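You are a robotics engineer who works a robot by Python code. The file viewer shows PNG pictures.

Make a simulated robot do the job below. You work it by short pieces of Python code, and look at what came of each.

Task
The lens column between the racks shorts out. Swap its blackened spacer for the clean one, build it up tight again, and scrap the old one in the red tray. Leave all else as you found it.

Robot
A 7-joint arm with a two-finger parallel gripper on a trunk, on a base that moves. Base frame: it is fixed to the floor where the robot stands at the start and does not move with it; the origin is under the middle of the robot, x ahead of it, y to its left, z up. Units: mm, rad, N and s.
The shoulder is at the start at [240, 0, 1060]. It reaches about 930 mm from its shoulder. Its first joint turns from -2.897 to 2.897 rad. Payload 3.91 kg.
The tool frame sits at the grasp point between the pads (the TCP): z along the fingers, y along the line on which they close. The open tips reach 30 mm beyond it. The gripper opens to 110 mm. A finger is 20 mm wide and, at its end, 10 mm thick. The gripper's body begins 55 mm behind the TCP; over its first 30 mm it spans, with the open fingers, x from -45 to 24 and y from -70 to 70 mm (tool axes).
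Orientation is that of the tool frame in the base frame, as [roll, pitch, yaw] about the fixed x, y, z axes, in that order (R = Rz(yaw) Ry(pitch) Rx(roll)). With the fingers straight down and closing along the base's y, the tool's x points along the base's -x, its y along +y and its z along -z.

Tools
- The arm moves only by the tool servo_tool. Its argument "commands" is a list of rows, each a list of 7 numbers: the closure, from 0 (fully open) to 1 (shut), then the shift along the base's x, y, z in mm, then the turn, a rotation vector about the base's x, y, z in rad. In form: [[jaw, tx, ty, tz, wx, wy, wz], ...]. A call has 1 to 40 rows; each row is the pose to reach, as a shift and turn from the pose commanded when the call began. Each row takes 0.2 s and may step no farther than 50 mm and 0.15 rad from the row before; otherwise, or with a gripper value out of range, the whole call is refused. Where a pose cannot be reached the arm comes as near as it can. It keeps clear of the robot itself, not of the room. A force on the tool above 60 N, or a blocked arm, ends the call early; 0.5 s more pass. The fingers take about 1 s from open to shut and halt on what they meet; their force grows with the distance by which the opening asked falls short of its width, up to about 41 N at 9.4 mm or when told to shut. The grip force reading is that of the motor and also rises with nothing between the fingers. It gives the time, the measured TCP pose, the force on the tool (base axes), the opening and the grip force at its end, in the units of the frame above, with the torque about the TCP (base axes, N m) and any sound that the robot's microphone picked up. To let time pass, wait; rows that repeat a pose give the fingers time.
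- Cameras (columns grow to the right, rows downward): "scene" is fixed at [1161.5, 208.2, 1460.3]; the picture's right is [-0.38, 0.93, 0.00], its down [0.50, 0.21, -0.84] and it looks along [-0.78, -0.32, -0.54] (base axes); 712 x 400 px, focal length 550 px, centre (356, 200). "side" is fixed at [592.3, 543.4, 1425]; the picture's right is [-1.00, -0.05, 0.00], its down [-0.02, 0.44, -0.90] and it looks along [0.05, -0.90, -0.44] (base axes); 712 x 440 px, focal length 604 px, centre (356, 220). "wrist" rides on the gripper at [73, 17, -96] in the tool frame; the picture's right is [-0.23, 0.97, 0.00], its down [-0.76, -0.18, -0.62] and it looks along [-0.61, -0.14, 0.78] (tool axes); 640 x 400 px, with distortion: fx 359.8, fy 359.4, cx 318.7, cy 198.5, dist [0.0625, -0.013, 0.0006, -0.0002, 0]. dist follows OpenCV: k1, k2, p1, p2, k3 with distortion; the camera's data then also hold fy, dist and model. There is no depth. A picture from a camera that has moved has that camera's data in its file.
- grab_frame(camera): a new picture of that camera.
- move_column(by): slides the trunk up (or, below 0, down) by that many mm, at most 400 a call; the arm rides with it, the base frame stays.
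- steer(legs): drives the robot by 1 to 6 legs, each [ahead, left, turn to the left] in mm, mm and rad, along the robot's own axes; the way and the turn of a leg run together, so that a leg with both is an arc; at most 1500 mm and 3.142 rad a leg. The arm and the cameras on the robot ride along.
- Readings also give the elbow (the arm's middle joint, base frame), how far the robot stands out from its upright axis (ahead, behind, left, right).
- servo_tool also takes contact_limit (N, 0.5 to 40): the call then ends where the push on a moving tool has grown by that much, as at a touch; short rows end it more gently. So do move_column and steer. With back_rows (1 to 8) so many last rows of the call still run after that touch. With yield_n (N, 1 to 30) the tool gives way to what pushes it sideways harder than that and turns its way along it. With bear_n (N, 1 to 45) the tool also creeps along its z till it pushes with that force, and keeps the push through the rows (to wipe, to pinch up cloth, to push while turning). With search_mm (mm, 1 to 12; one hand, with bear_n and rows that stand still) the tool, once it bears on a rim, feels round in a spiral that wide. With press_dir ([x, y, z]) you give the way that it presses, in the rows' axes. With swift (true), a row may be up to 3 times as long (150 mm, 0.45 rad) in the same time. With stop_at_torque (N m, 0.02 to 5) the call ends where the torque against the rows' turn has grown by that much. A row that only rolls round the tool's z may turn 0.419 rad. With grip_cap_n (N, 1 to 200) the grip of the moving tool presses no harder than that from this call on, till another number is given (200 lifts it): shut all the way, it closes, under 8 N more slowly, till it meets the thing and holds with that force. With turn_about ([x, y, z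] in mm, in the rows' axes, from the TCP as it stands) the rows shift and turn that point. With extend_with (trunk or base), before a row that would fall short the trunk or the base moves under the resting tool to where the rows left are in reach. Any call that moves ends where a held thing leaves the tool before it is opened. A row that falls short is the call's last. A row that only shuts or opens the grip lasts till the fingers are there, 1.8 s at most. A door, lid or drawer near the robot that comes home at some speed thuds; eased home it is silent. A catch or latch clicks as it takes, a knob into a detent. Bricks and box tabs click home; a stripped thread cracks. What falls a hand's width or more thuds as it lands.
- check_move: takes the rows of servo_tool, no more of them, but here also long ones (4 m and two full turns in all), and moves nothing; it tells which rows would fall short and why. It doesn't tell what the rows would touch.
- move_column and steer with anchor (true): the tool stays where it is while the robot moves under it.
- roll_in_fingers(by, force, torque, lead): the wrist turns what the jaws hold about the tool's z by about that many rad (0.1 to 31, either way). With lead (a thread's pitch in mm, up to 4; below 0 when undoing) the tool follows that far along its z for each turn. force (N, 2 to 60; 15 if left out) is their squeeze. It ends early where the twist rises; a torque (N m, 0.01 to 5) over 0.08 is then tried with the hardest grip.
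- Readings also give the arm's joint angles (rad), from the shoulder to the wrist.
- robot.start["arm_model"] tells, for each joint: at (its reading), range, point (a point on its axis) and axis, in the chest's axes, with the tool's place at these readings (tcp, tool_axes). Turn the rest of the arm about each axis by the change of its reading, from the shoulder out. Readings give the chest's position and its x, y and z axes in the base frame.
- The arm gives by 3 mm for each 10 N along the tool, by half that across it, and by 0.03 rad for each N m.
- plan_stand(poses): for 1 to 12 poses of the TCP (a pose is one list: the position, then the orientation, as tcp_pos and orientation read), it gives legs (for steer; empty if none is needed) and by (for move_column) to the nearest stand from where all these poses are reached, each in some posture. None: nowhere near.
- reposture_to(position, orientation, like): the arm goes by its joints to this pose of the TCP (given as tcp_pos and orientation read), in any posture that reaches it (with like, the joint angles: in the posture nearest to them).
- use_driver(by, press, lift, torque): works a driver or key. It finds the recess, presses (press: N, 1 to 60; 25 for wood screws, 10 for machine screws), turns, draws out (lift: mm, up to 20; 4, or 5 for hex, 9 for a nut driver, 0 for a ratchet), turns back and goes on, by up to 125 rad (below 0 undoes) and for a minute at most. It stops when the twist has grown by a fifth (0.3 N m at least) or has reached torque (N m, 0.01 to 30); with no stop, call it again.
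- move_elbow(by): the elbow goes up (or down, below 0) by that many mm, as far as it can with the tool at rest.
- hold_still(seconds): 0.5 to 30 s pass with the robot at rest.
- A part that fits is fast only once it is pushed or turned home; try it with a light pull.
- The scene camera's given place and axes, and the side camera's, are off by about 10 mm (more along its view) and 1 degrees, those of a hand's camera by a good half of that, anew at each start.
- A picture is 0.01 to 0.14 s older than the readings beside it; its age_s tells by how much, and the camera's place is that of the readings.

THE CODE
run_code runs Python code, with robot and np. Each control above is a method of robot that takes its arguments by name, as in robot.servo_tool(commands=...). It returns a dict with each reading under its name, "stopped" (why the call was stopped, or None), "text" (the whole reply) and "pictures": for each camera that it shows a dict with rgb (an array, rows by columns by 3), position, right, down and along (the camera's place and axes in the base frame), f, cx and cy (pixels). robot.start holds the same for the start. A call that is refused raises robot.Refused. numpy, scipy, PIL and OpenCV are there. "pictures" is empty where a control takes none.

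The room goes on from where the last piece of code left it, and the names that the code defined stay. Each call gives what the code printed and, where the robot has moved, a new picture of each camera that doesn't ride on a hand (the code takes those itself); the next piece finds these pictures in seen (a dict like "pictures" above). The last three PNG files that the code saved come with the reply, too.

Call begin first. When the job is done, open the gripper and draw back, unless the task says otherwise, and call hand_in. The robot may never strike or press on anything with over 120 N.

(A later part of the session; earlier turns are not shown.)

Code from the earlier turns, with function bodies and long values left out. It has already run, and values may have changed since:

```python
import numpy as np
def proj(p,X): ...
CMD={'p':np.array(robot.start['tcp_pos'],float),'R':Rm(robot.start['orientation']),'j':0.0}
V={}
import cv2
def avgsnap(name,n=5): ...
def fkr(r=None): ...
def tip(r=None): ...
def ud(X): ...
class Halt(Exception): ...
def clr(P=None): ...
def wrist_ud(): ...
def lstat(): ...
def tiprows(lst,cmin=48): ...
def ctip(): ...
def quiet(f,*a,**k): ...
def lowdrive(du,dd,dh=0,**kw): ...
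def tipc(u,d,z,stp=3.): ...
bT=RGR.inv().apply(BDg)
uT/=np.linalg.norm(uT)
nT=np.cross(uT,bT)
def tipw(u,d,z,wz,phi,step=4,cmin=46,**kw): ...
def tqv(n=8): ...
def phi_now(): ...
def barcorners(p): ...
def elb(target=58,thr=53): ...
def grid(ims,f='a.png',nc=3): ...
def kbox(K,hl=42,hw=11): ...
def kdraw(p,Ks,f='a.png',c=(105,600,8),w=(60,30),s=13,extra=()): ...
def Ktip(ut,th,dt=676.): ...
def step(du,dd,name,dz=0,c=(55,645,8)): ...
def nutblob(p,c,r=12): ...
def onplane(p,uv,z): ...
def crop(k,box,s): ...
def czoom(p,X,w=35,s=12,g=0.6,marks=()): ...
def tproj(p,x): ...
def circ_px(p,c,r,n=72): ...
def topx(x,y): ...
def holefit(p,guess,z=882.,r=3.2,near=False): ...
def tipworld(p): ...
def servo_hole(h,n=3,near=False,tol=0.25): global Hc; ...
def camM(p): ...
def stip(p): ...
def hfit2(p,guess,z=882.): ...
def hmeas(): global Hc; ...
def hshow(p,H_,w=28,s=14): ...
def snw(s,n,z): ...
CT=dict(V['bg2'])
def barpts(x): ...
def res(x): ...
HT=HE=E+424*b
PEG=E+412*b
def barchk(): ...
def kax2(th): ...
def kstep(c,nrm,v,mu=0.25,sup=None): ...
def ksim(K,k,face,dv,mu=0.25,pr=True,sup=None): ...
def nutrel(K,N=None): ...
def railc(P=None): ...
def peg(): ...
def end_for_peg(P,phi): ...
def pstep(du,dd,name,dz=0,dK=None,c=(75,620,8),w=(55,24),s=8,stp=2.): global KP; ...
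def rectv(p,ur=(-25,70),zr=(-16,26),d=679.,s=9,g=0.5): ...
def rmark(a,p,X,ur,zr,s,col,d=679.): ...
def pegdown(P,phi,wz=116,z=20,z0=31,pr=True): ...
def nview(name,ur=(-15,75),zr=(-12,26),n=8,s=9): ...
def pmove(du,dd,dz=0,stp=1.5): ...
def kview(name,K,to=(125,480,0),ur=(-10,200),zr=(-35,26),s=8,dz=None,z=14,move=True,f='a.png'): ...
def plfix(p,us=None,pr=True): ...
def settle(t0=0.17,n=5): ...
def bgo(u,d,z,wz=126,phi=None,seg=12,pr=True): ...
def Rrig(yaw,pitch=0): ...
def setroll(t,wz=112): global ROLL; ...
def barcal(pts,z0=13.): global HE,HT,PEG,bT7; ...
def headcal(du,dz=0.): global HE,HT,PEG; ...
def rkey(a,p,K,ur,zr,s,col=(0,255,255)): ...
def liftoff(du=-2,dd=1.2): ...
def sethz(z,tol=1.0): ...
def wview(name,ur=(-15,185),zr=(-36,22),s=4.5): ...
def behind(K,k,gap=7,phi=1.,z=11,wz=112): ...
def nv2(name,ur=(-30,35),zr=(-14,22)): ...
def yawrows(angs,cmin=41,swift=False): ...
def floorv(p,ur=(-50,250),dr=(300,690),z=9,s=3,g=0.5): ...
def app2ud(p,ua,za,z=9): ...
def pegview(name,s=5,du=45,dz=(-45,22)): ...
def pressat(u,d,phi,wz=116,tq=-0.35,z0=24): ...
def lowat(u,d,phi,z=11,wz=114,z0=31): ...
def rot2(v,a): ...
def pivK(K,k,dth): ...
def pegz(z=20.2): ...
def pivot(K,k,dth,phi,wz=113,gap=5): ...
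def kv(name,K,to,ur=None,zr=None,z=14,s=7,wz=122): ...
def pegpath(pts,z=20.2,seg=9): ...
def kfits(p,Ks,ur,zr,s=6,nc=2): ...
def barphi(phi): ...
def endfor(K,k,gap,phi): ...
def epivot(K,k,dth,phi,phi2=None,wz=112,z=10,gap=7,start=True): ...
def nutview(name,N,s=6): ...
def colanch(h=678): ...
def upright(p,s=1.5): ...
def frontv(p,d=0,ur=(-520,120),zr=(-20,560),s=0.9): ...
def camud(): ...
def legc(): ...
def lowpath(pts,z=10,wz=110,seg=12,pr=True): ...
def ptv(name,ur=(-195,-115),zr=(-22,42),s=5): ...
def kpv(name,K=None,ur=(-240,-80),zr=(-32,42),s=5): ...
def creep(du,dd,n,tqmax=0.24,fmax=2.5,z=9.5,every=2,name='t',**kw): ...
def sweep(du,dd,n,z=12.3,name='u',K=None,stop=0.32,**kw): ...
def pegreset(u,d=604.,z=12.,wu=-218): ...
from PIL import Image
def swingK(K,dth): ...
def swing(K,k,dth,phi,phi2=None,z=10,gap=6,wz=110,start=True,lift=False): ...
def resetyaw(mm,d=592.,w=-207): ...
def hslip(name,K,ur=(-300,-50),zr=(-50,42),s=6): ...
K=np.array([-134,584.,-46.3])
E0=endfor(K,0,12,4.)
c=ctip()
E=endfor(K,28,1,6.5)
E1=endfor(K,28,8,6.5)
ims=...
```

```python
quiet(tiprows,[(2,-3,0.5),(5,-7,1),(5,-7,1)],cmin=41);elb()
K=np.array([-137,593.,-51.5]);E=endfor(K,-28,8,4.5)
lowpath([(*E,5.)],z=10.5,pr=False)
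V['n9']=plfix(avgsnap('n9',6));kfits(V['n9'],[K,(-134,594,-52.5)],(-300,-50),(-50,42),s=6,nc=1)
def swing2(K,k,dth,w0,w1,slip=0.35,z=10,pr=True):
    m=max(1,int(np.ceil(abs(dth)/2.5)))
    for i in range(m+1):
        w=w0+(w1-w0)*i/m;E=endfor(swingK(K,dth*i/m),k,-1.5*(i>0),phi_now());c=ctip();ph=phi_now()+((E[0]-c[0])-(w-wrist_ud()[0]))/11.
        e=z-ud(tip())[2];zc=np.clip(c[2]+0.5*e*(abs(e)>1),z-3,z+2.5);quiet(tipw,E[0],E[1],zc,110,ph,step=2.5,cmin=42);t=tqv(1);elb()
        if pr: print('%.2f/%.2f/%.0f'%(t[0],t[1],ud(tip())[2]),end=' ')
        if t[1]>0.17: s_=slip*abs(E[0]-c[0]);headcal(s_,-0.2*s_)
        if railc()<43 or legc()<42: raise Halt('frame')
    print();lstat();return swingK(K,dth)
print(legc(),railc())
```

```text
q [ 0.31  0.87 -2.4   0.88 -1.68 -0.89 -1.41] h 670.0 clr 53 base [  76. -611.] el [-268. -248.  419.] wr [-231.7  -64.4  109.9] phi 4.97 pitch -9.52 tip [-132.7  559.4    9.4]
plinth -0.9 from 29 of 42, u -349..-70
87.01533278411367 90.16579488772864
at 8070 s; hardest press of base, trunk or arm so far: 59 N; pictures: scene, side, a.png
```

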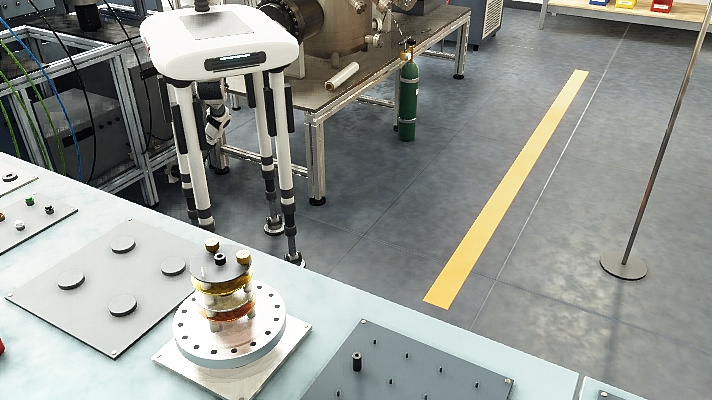

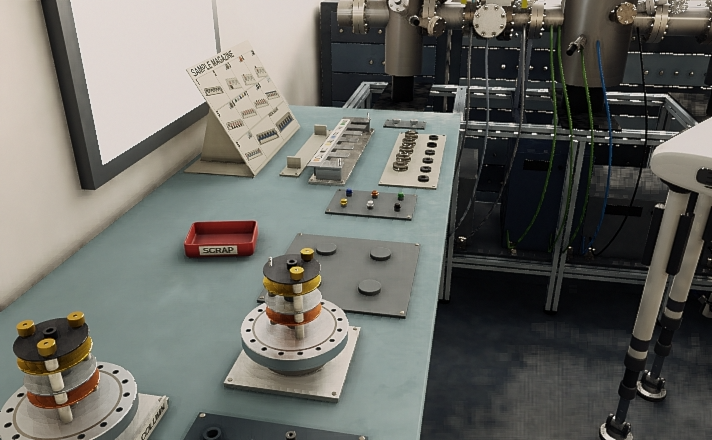

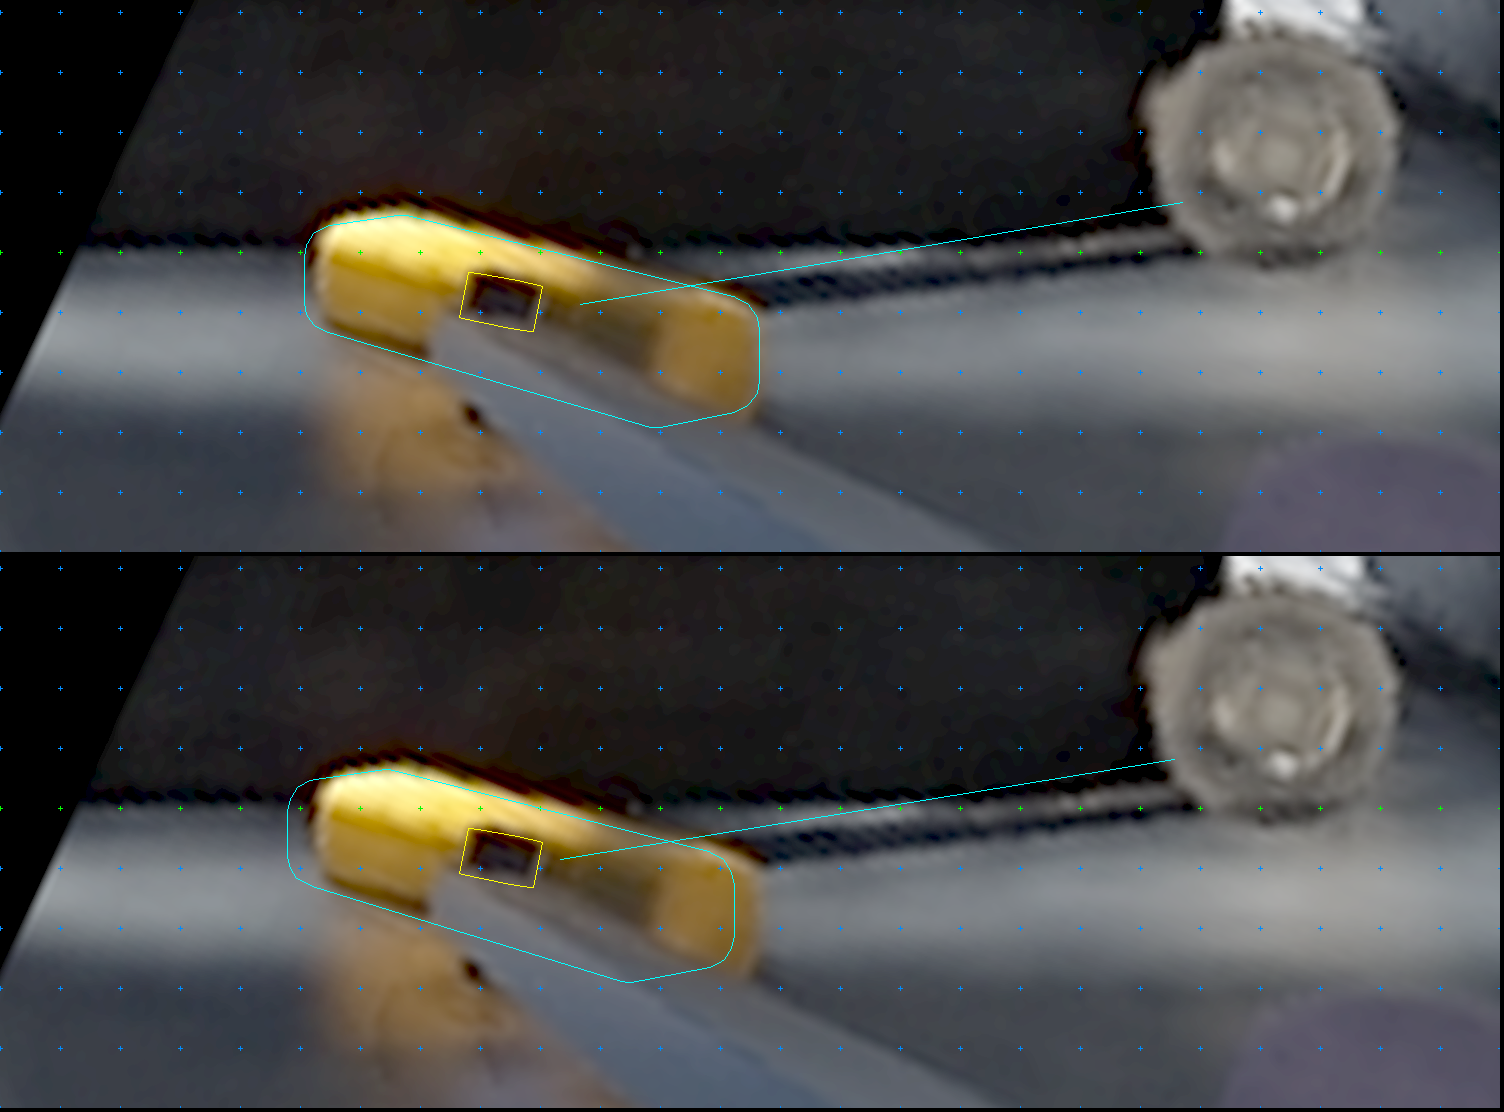

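```python
K=np.array([-137.5,593.,-51.5])
K2=swing2(K,-28,22,-234,-268);print(K2)
grid([hslip('na',K2,ur=(-330,-80))],nc=1); print(legc(), railc())
```

```text
0.32/0.06/11 0.32/0.31/10 0.29/0.24/10 0.34/0.24/10 0.39/0.32/10 0.33/0.21/12 0.37/0.28/9 0.30/0.32/10 0.45/0.26/10 0.39/0.37/10 
q [ 0.42  0.89 -2.45  0.91 -1.67 -0.92 -1.4 ] h 669.1 clr 54 base [  76. -611.] el [-290. -270.  422.] wr [-270.1  -90.7  108.5] phi 0.58 pitch -9.40 tip [-191.4  538.8    9.6]
[-177.83565895  558.55009276  -29.5       ]
132.47375556606661 113.2203832486083
at 8093 s; hardest press of base, trunk or arm so far: 59 N; pictures: scene, side, a.png
```

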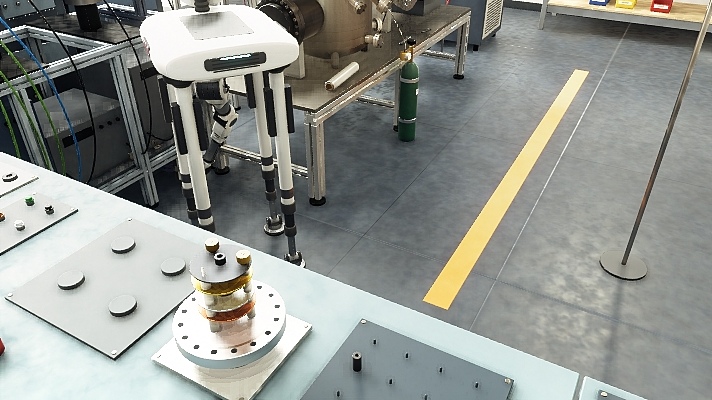

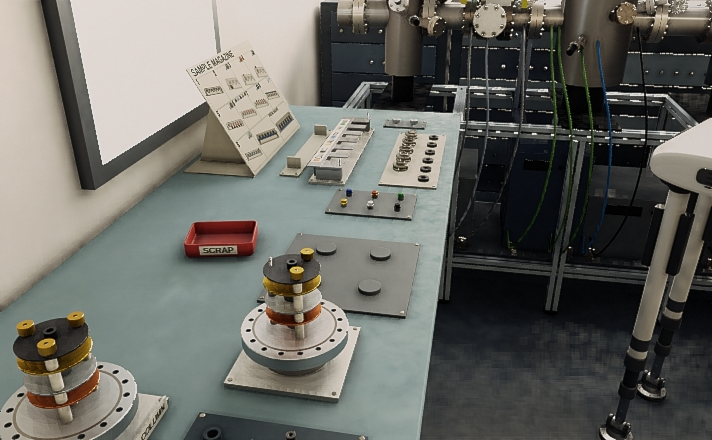

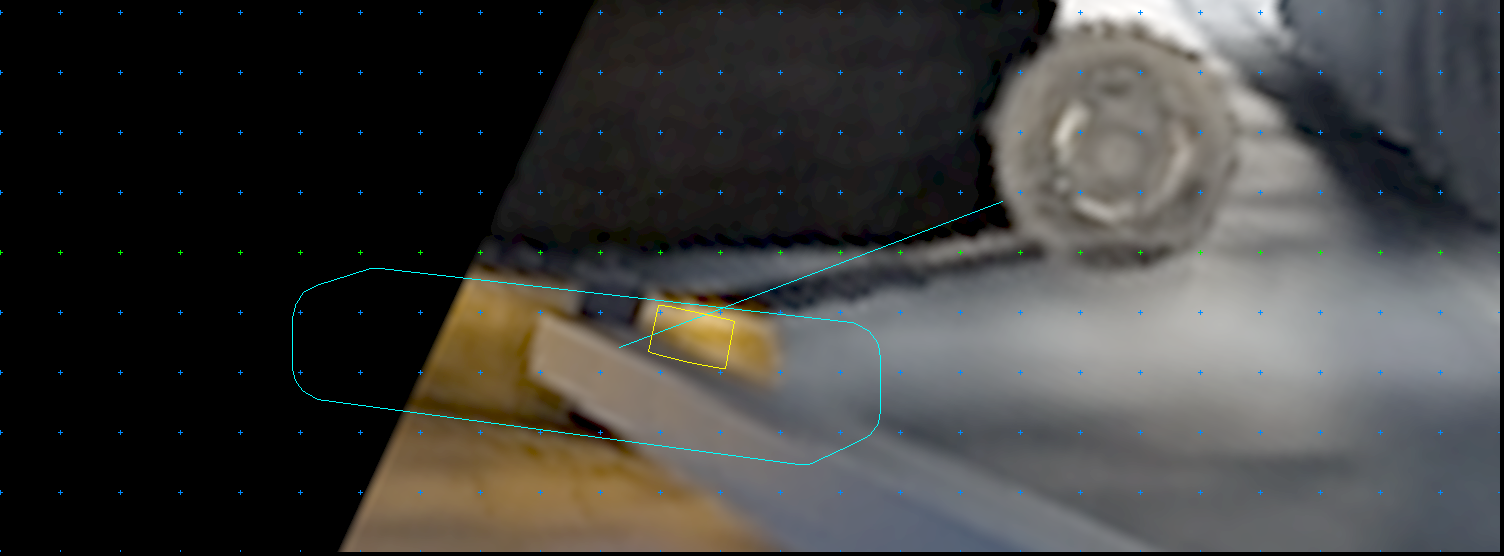

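```python
headcal(11,0)
quiet(tiprows,[(3,-4,0),(6,-10,0),(8,-18,0),(8,-18,0)],cmin=41);elb()
def floorreset(mm,t0=-0.12):
    z=ctip()[2];c=ctip();sg=np.sign(mm)
    for i in range(8):
        t=tqv(1)
        if t[0]<t0+0.06: break
        dz=-(4 if t[0]>0.2 else 2.);quiet(tiprows,[(0,0,dz/2),(0,0,dz),(0,0,dz)],cmin=41);elb()
    tot=0;print('down',t,end=' ')
    for i in range(int(abs(mm)/5)+1):
        dz=float(np.clip((t0-t[0])*8,-2,3))+0.6*sg;c=ctip();quiet(tipw,c[0]+5*sg,c[1],c[2]+dz,110,phi_now()+5*sg/11.,step=2.5,cmin=42);t=tqv(1);elb();print('%.2f/%.2f'%(t[0],t[1]),end=' ')
        if legc()<44 or abs(t[1])>0.6: print('stop');break
    headcal(-mm*0.9,0);dz=13.5-ctip()[2];quiet(tiprows,[(0,0,dz*(i+1)/4) for i in range(4)]+[(0,0,dz)]*2,cmin=41);elb();print();lstat();print(tqv(2))
floorreset(50)
V['nb']=plfix(avgsnap('nb',6));kfits(V['nb'],[(-164,568,-36)],(-310,-60),(-65,42),s=6,nc=1)
Image.fromarray(np.clip(255*(V['nb']['rgb']/255.)**0.6,0,255).astype('uint8')[:220,220:440]).resize((660,660),Image.BICUBIC).save('b.png')
```

```text
down [-0.2   0.   -0.88] -0.08/-0.05 -0.13/-0.15 -0.02/-0.09 -0.04/-0.04 -0.00/-0.10 -0.06/-0.10 -0.07/-0.07 -0.05/-0.13 -0.01/-0.10 -0.05/-0.10 -0.08/-0.05 
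q [ 0.45  0.9  -2.46  0.97 -1.77 -0.92 -1.4 ] h 668.7 clr 54 base [  76. -611.] el [-296. -276.  424.] wr [-261.1  -99.3  110.1] phi 5.72 pitch -8.61 tip [-160.3  524.3   12.7]
[ 0.31   0.005 -0.103]
plinth -1.7 from 28 of 43, u -376..-85
at 8130 s; hardest press of base, trunk or arm so far: 59 N; pictures: scene, side, a.png, b.png
```

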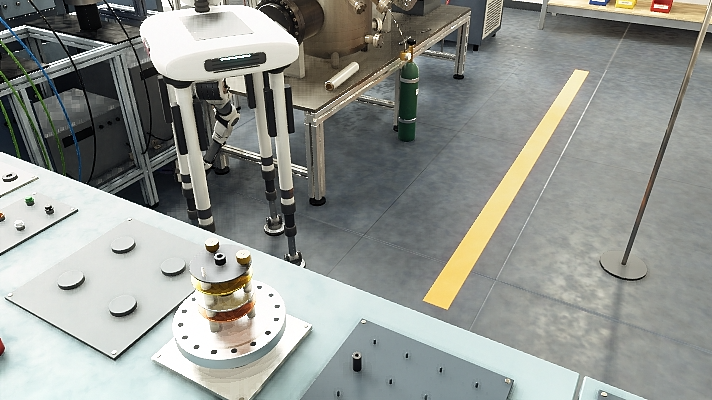

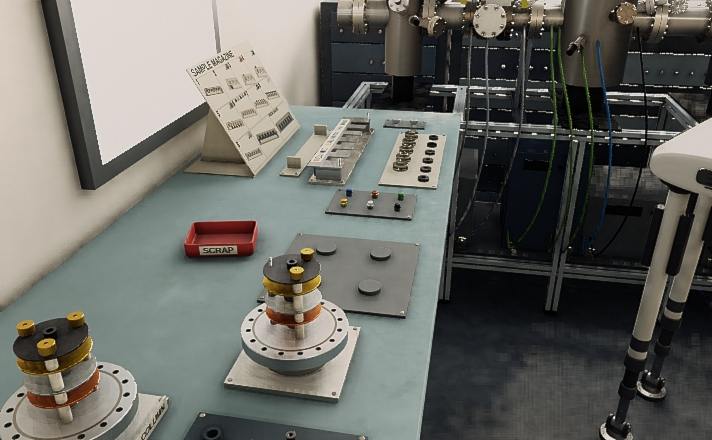

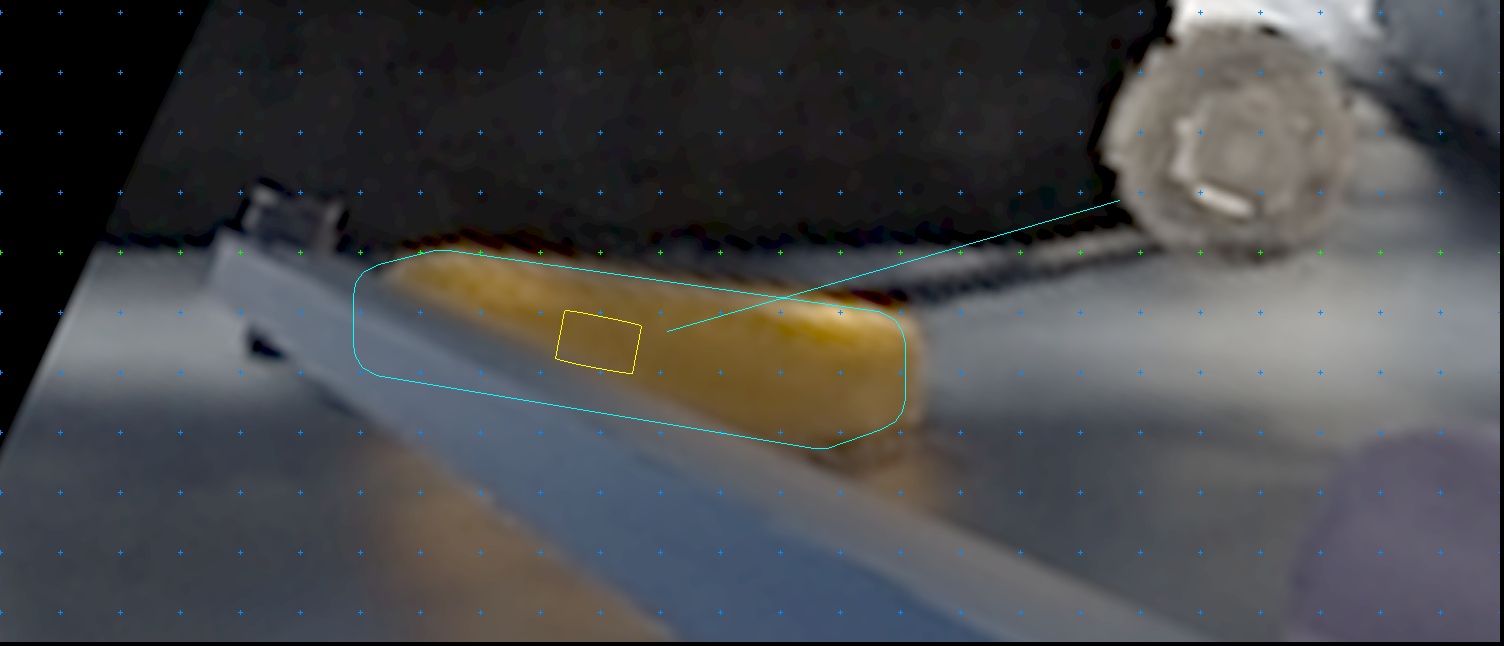

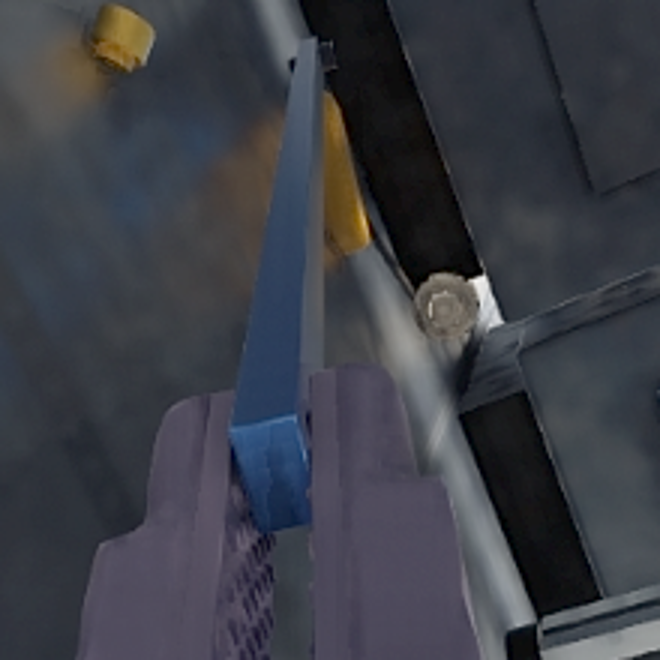

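```python
headcal(39,7.5);print(ud(tip()))
def resetyaw(mm,d=588.,w=-210,z=11.5):
    ph=phi_now()+(-78-ctip()[0])/11.+(wrist_ud()[0]-w)/11.;lowpath([(-78,ctip()[1],ph),(-78,d,ph)],z=z,pr=False);tot=0;n=0
    while tot<mm and n<30:
        c=ctip();e=z-ud(tip())[2];zc=np.clip(c[2]+0.5*e*(abs(e)>1),z-3,z+3);quiet(tipw,c[0]+4,d,zc,110,phi_now()+4/11.,step=2,cmin=42);t=tqv(1);elb();n+=1
        print('%.0f:%.2f/%.2f'%(ud(tip())[0],t[0],t[1]),end=' ')
        if ctip()[0]>-61: tot+=4;headcal(-4,0)
        if legc()<44 or abs(t[1])>0.5: print('stop',legc());break
    for i in range(4):
        c=ctip();quiet(tipw,c[0]-4,c[1],c[2],110,phi_now()-4/11.,step=2,cmin=42);print('| %.0f:%.2f'%(ud(tip())[0],tqv(1)[1]),end=' ');elb()
    print();lstat();return tot
c=ctip();quiet(tipc,c[0],c[1]+10,14);elb()
print(resetyaw(52,w=-222))
V['nc']=plfix(avgsnap('nc',6));kfits(V['nc'],[(-166,567,-35.5)],(-280,-30),(-55,42),s=6,nc=1);print(legc(),tqv(2))
Image.fromarray(np.clip(255*(V['nc']['rgb']/255.)**0.6,0,255).astype('uint8')[:220,220:440]).resize((660,660),Image.BICUBIC).save('b.png')
```

```text
[-122.49163407  522.85189202   28.35589666]

q [ 0.18  0.87 -2.37  0.76 -1.64 -0.87 -1.34] h 666.9 clr 52 base [  76. -611.] el [-244. -224.  416.] wr [-220.8  -31.8  109.8] phi 5.99 pitch -10.19 tip [-79.7 587.2  10.8]
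-76:0.28/-0.01 -71:0.27/0.03 -68:0.27/-0.18 -64:0.30/-0.15 -58:0.30/-0.20 -60:0.25/-0.22 -59:0.29/-0.18 -63:0.28/-0.23 -59:0.27/-0.06 -58:0.32/-0.16 -58:0.24/-0.23 -61:0.33/-0.20 -62:0.27/-0.26 -62:0.23/-0.24 -59:0.28/-0.25 -59:0.28/-0.04 -61:0.25/-0.23 | -66:0.02 | -73:-0.01 | -74:-0.04 | -80:0.00 
q [ 0.13  0.88 -2.41  0.72 -1.7  -0.91 -1.26] h 666.6 clr 53 base [  76. -611.] el [-236. -214.  417.] wr [-221.6  -25.4  109.4] phi 10.92 pitch -9.28 tip [-79.3 588.8   9.3]
52
plinth 1.7 from 23 of 31, u -238..-49
68.60961211515138 [ 0.324 -0.03   0.672]
at 8191 s; hardest press of base, trunk or arm so far: 59 N; pictures: scene, side, a.png, b.png
```

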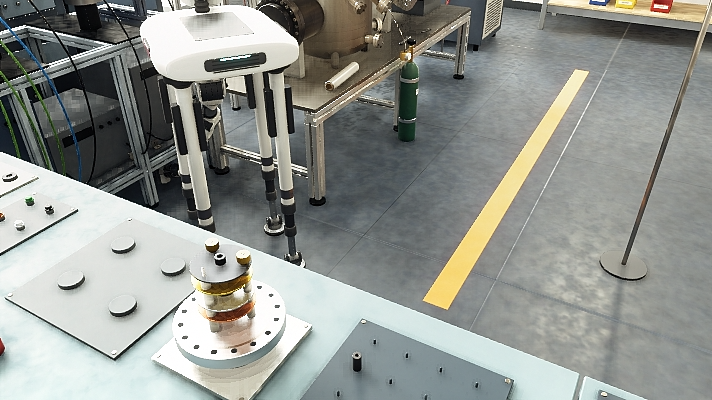

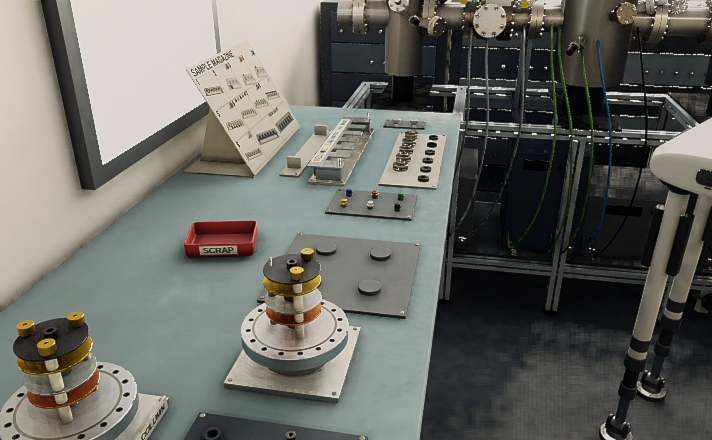

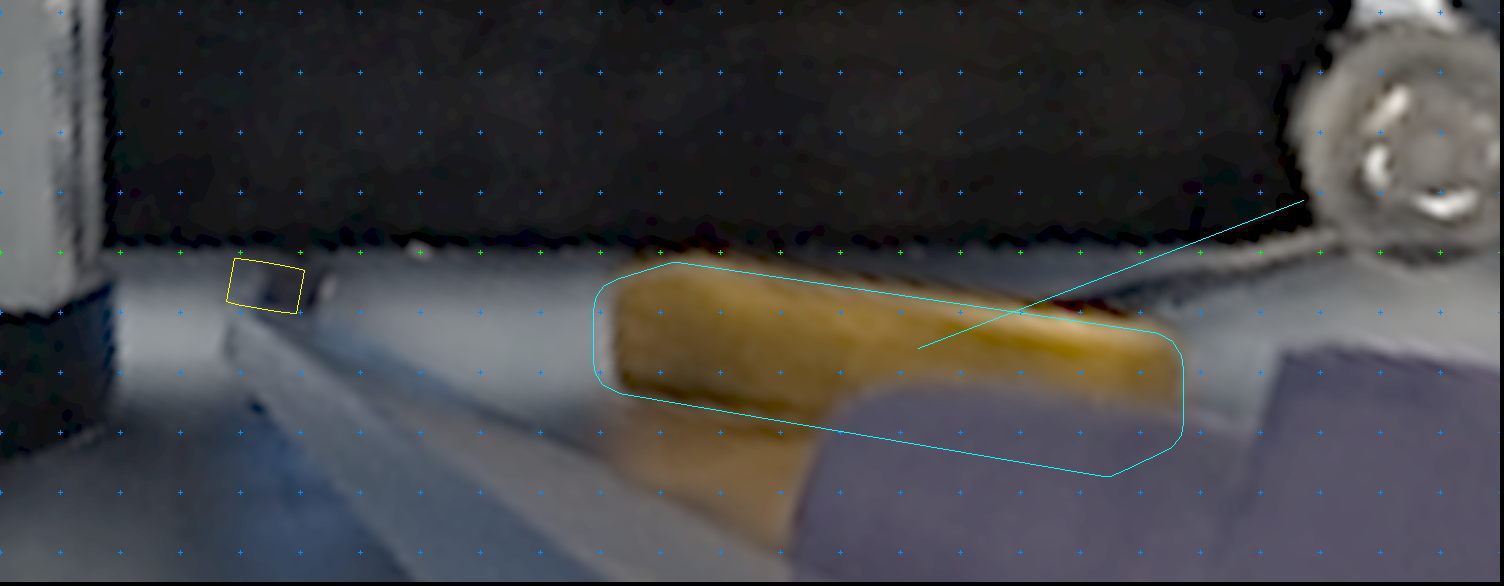

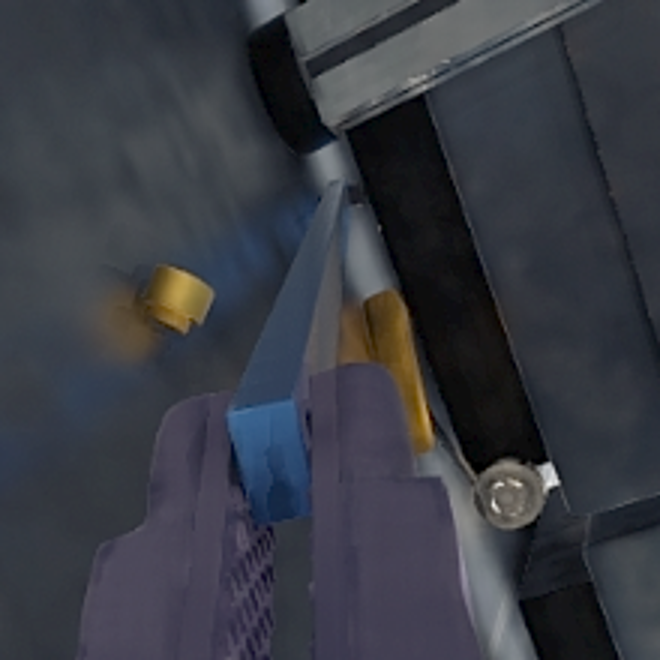

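```python
headcal(-3,-0.5)
p=V['nc'];M=camM(p)@camM(CT).T;T=lambda x:p['position']+M@(x-CT['position'])
im=np.array(Image.fromarray(np.clip(255*(p['rgb']/255.)**0.6,0,255).astype('uint8')[100:200,270:370]).resize((900,900),Image.BICUBIC))
print('HE',HE,'bT',bT,'nT',nT,'uT',uT)
b0=HE-424*(HE-np.array([0,0,20.]))/np.linalg.norm(HE-np.array([0,0,20.]));print('rear',b0)
for z in (10,15,20,25,30):
    for x in (-10,10):
        for y in (-4,4):
            q=(np.array(proj(p,T(np.array([x,y,z],float))))[:2]+0.5-[270,100])*9;cv2.circle(im,tuple(int(v) for v in q),3,(255,0,0) if z==30 else (0,255,0) if z==15 else (255,255,0),-1)
Image.fromarray(im).save('b.png')
c=ctip();quiet(tipc,c[0],c[1]-8,31);elb();print(clr())
quiet(lowdrive,-30,0,contact_limit=15);elb();lstat();print(legc())
```

```text
HE [-100.07467743   -2.7149608   425.38644239] bT [-0.18823845  0.          0.98212336] nT [ 0.98212336 -0.          0.18823845] uT [0. 1. 0.]
rear [ 1.54224269  0.04184004 13.7526226 ]
51.409609306163965
q [ 0.21  0.87 -2.37  0.79 -1.77 -0.92 -1.3 ] h 666.2 clr 51 base [  44. -612.] el [-278. -227.  416.] wr [-252.1  -37.   109.5] phi 11.05 pitch -7.32 tip [-110.7  580.3   29.8]
98.53884628320273
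at 8196 s; hardest press of base, trunk or arm so far: 59 N; pictures: scene, side, b.png
```

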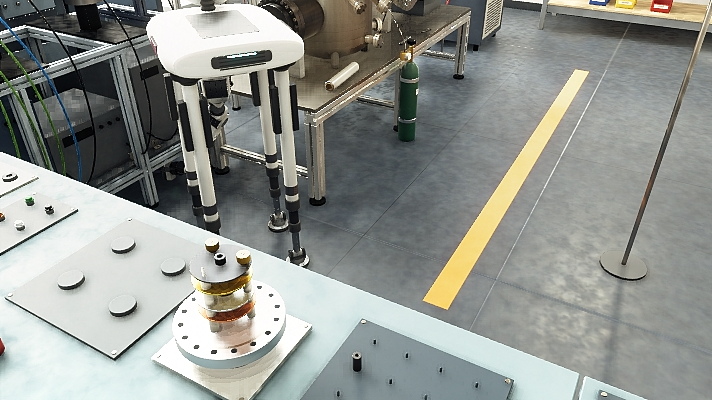

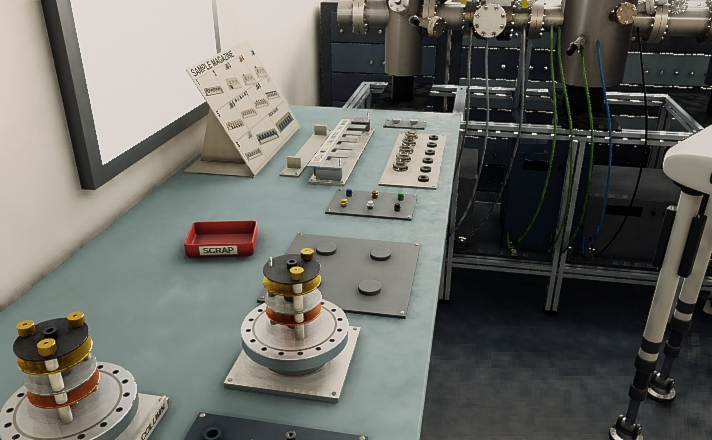

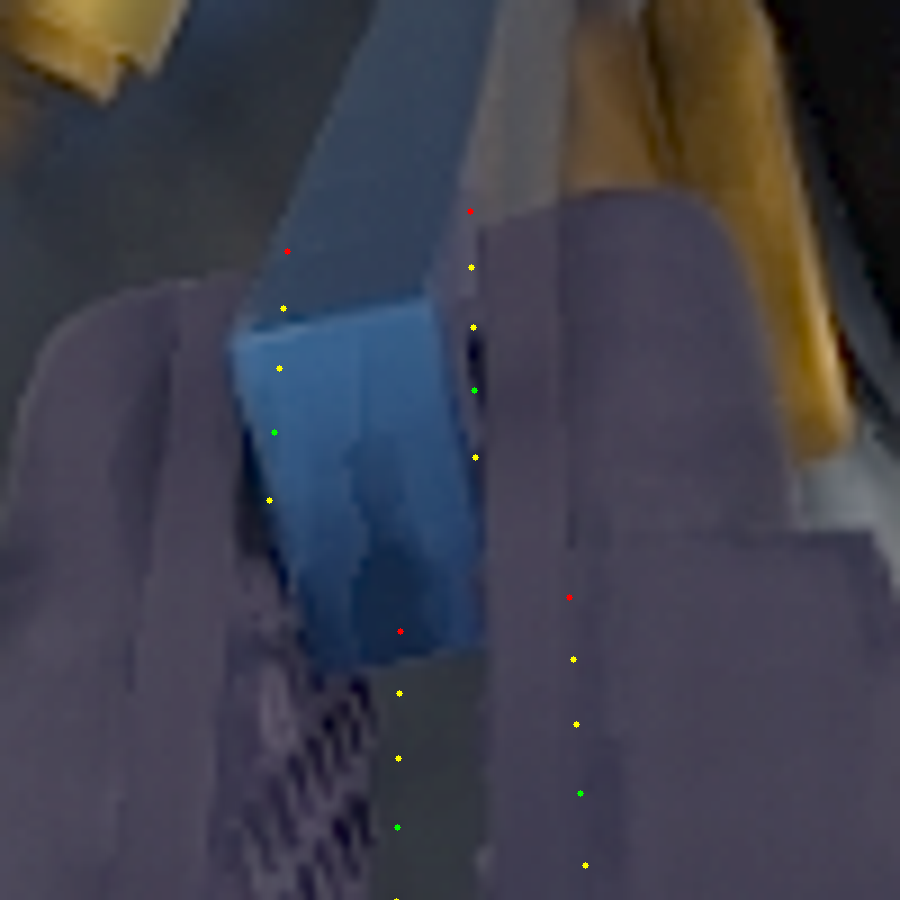

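```python
headcal(0,0);HT=HE=HE+3*bT;PEG=PEG+3*bT
def rearv(name=None):
    p=V[name] if name else avgsnap('rv',2);im=np.array(Image.fromarray(np.clip(255*(p['rgb']/255.)**0.6,0,255).astype('uint8')[115:190,280:350]).resize((280,300),Image.BICUBIC))
    for y in (136,142): cv2.line(im,(40,int((y+0.5-115)*4)),(70,int((y+0.5-115)*4)),(255,0,0),1)
    return im
def pegswing(K,dth,w0,w1,z=20.2,ks=-3,pr=True,side=1):
    m=max(1,int(np.ceil(abs(dth)/3)));off=None
    for i in range(m+1):
        Ki=swingK(K,dth*i/m);s,n=kax2(Ki[2]);P=Ki[:2]+side*(45-2*(i>0))*n+ks*s;c=ctip();cp=peg_c();dv=P-cp
        w=w0+(w1-w0)*i/m;ph=phi_now()+(dv[0]-(w-wrist_ud()[0]))/11.
        e=z-ud(tip())[2];zc=np.clip(c[2]+0.6*e*(abs(e)>1),z-3,z+3);quiet(tipw,c[0]+dv[0],c[1]+dv[1],zc,111,ph,step=2.5,cmin=42);t=tqv(1);elb()
        if t[0]<0.2: z=min(z+0.7,22.5)
        if pr: print('%.2f/%.2f/%.0f'%(t[0],t[1],ud(tip())[2]),end=' ')
        if railc()<43 or legc()<42 or ud(fkr()[0][3])[0]<-332: lstat();raise Halt('frame')
    print();lstat();return swingK(K,dth)
def peg_c(): return ud(CMD['p']+CMD['R'].apply(PEG))[:2]-[0,3]
print(peg(),peg_c(),ctip())
K=np.array([-167,569.,-36]);s,n=kax2(K[2]);P=K[:2]+51*n-3*s
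pegdown(P,8,wz=111,z=22);sethz(20.2);elb();lstat()
grid([hslip('nd',K,ur=(-290,-60)),rearv('nd')],nc=2)
```

```text
[-111.804419    571.48320888   31.12230721] [-110.66814896  568.54344432] [-108.99265478  583.31572624   30.62126338]
peg [-124.2  599.2   21. ] wanted [-124.   596.5] end z 19.1 [0.22  0.005 0.94 ] clr 46 rail 49
end z 20.1 [0.3   0.01  0.369] peg [-123.8  598.3   22.1]
q [ 0.09  0.89 -2.4   0.74 -1.58 -0.92 -1.34] h 665.8 clr 53 base [  44. -612.] el [-257. -206.  419.] wr [-230.6  -15.6  110.8] phi 7.95 pitch -8.26 tip [-122.6  610.    20.2]
at 8212 s; hardest press of base, trunk or arm so far: 59 N; pictures: scene, side
```

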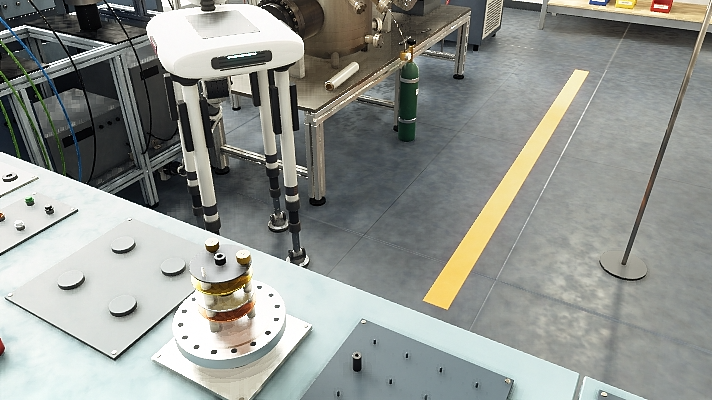

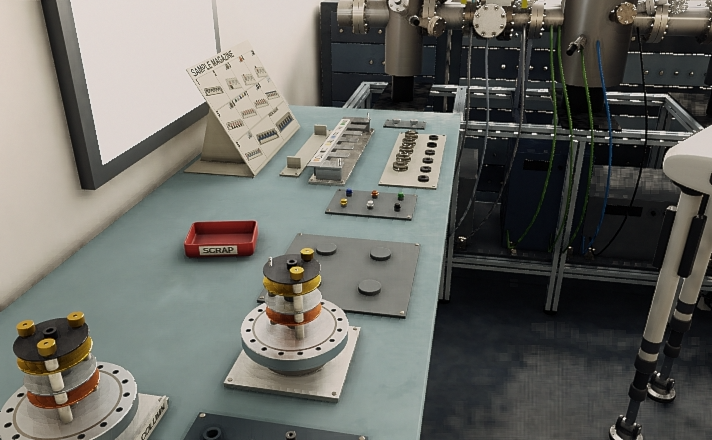

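```python
def show(name,K,ur,zr=(-50,42),s=6,Ks=None):
    a=kpv(name,K,ur=ur,zr=zr,s=s);b=rearv(name);a[:b.shape[0],:b.shape[1]]=b;return a
a0=rkey(rectv(V['nd'],(-320,-60),(-50,42),s=6),V['nd'],K,(-320,-60),(-50,42),6)
K2=pegswing(K,18,-236,-262);print(K2)
grid([a0,show('ne',K2,(-320,-60))],nc=1)
```

```text
0.28/-0.03/22 0.27/0.07/24 0.07/0.18/20 0.11/0.15/19 0.28/0.11/20 0.25/0.07/21 0.27/0.00/23 
q [ 0.29  0.89 -2.4   0.87 -1.7  -0.9  -1.39] h 666.3 clr 54 base [  44. -612.] el [-298. -242.  420.] wr [-261.4  -52.8  112. ] phi 6.89 pitch -8.10 tip [-164.9  575.    23.1]
[-205.74878785  549.25650645  -18.        ]
at 8229 s; hardest press of base, trunk or arm so far: 59 N; pictures: scene, side, a.png
```

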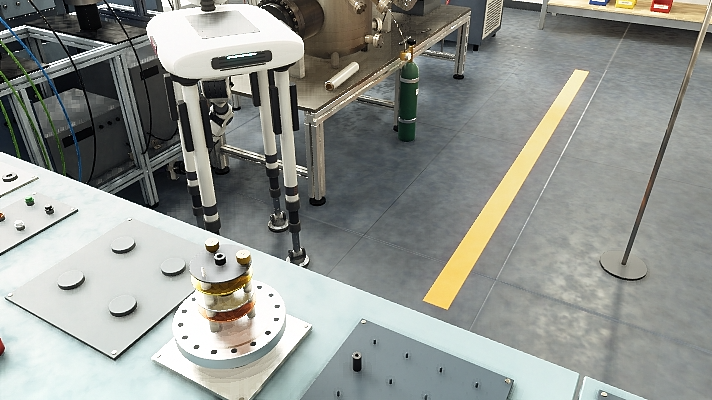

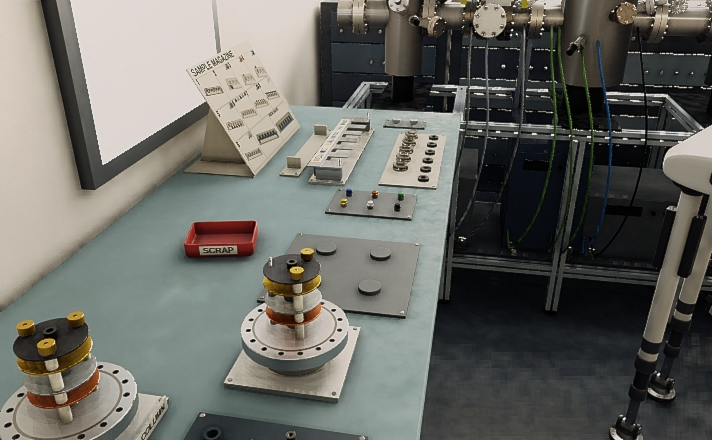

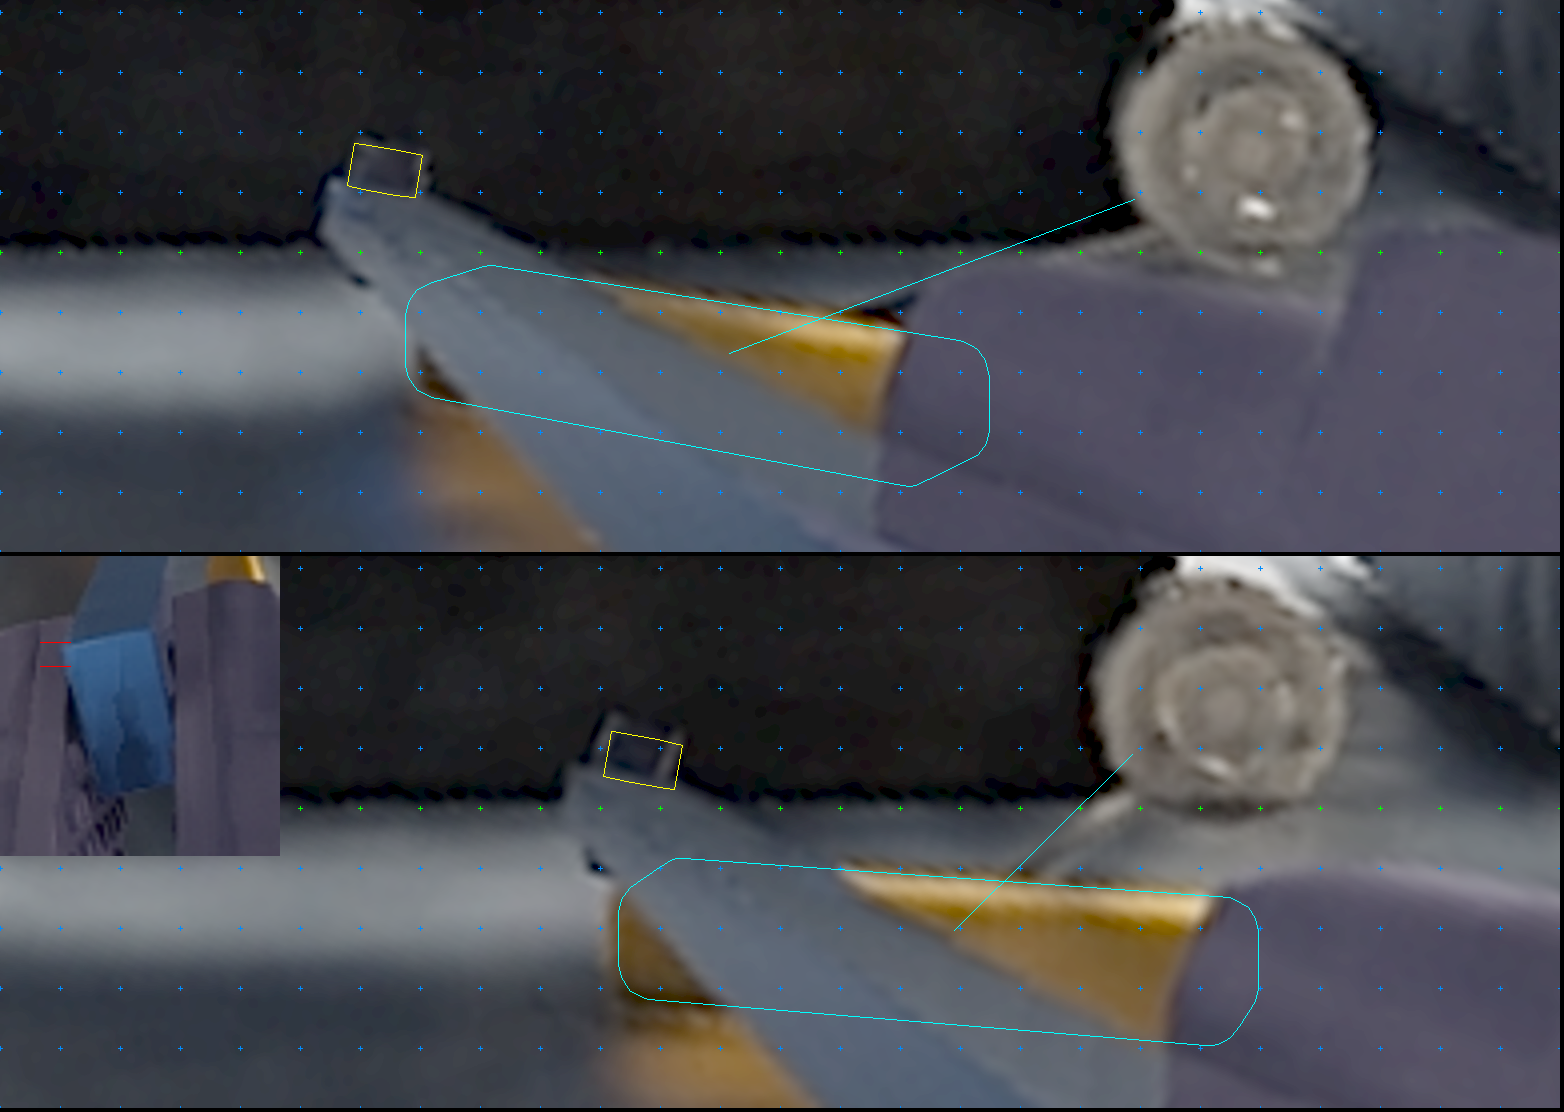

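```python
K=np.array([-204.5,549.,-18]);headcal(0.5,1)
K2=pegswing(K,18,-262,-268,z=20.6);a0=show('nf',K2,(-350,-90))
K3=pegswing(K2,15,-268,-272,z=20.6);print(K3)
grid([a0,show('ng',K3,(-380,-120))],nc=1)
```

```text
0.29/-0.01/22 0.16/0.06/21 0.02/0.26/20 0.08/0.13/21 0.31/0.09/21 0.28/0.08/23 0.26/-0.03/23 
q [ 0.38  0.91 -2.44  0.97 -1.64 -0.92 -1.48] h 665.5 clr 54 base [  44. -612.] el [-316. -259.  423.] wr [-267.   -80.8  111. ] phi 3.53 pitch -8.17 tip [-207.2  551.5   22.5]
0.27/0.02/23 0.23/0.00/23 0.00/0.05/21 0.01/0.05/20 0.08/0.03/20 0.30/-0.04/21 
q [ 0.43  0.9  -2.43  0.99 -1.63 -0.91 -1.51] h 665.9 clr 52 base [  44. -612.] el [-321. -269.  421.] wr [-272.2  -87.4  111.4] phi 0.64 pitch -8.33 tip [-244.3  546.9   21.1]
[-283.42920949  546.93316591   15.        ]
at 8256 s; hardest press of base, trunk or arm so far: 59 N; pictures: scene, side, a.png
```

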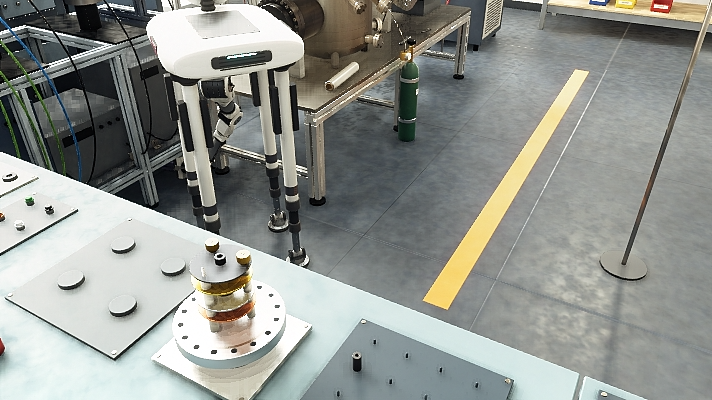

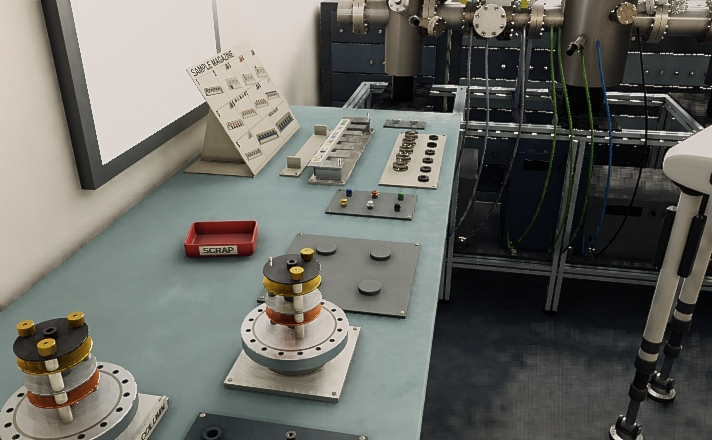

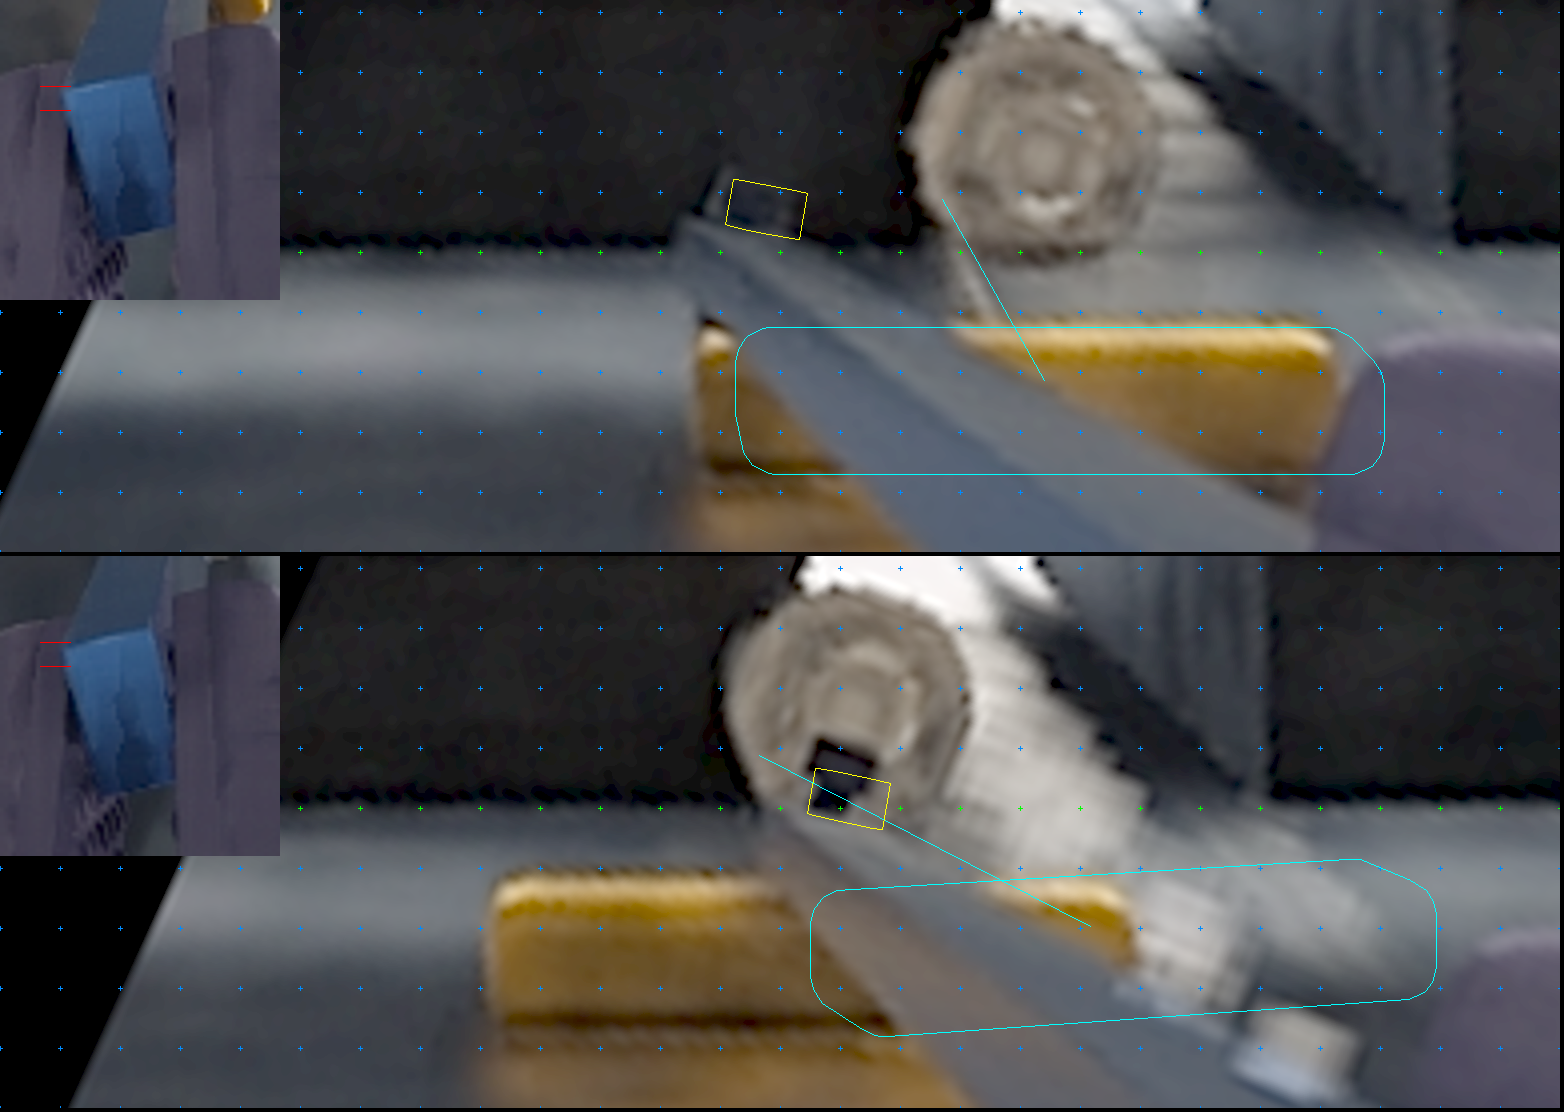

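```python
headcal(1.5,1)
lowat(-184,568,5.,z=10.5,wz=111)
lowpath([(-205,566,3.5),(-238,564,0.8)],z=10.5,wz=111,seg=9)
quiet(tiprows,[(3,0,0),(6,0,0),(6,0,0)],cmin=41);elb()
V['nh']=plfix(avgsnap('nh',6));kfits(V['nh'],[(-283,547,15),(-280,546,13)],(-380,-120),(-50,42),s=6,nc=1)
```

```text
end z 11.1 [ 0.29   0.    -0.354] peg [-183.6  556.4   12.9]
end [-183.2  568.2   10.8]
0.32/-0.02/9 0.25/-0.01/11 0.28/0.10/10 0.28/0.08/12 0.31/0.06/13 0.27/0.09/9 0.29/0.05/11 
q [ 0.35  0.9  -2.41  0.92 -1.59 -0.89 -1.47] h 665.1 clr 53 base [  44. -612.] el [-309. -253.  419.] wr [-268.9  -68.   111.9] phi 0.54 pitch -9.46 tip [-240.9  564.6   10.6]
plinth 0.6 from 38 of 41, u -400..-154
at 8285 s; hardest press of base, trunk or arm so far: 59 N; pictures: scene, side, a.png
```

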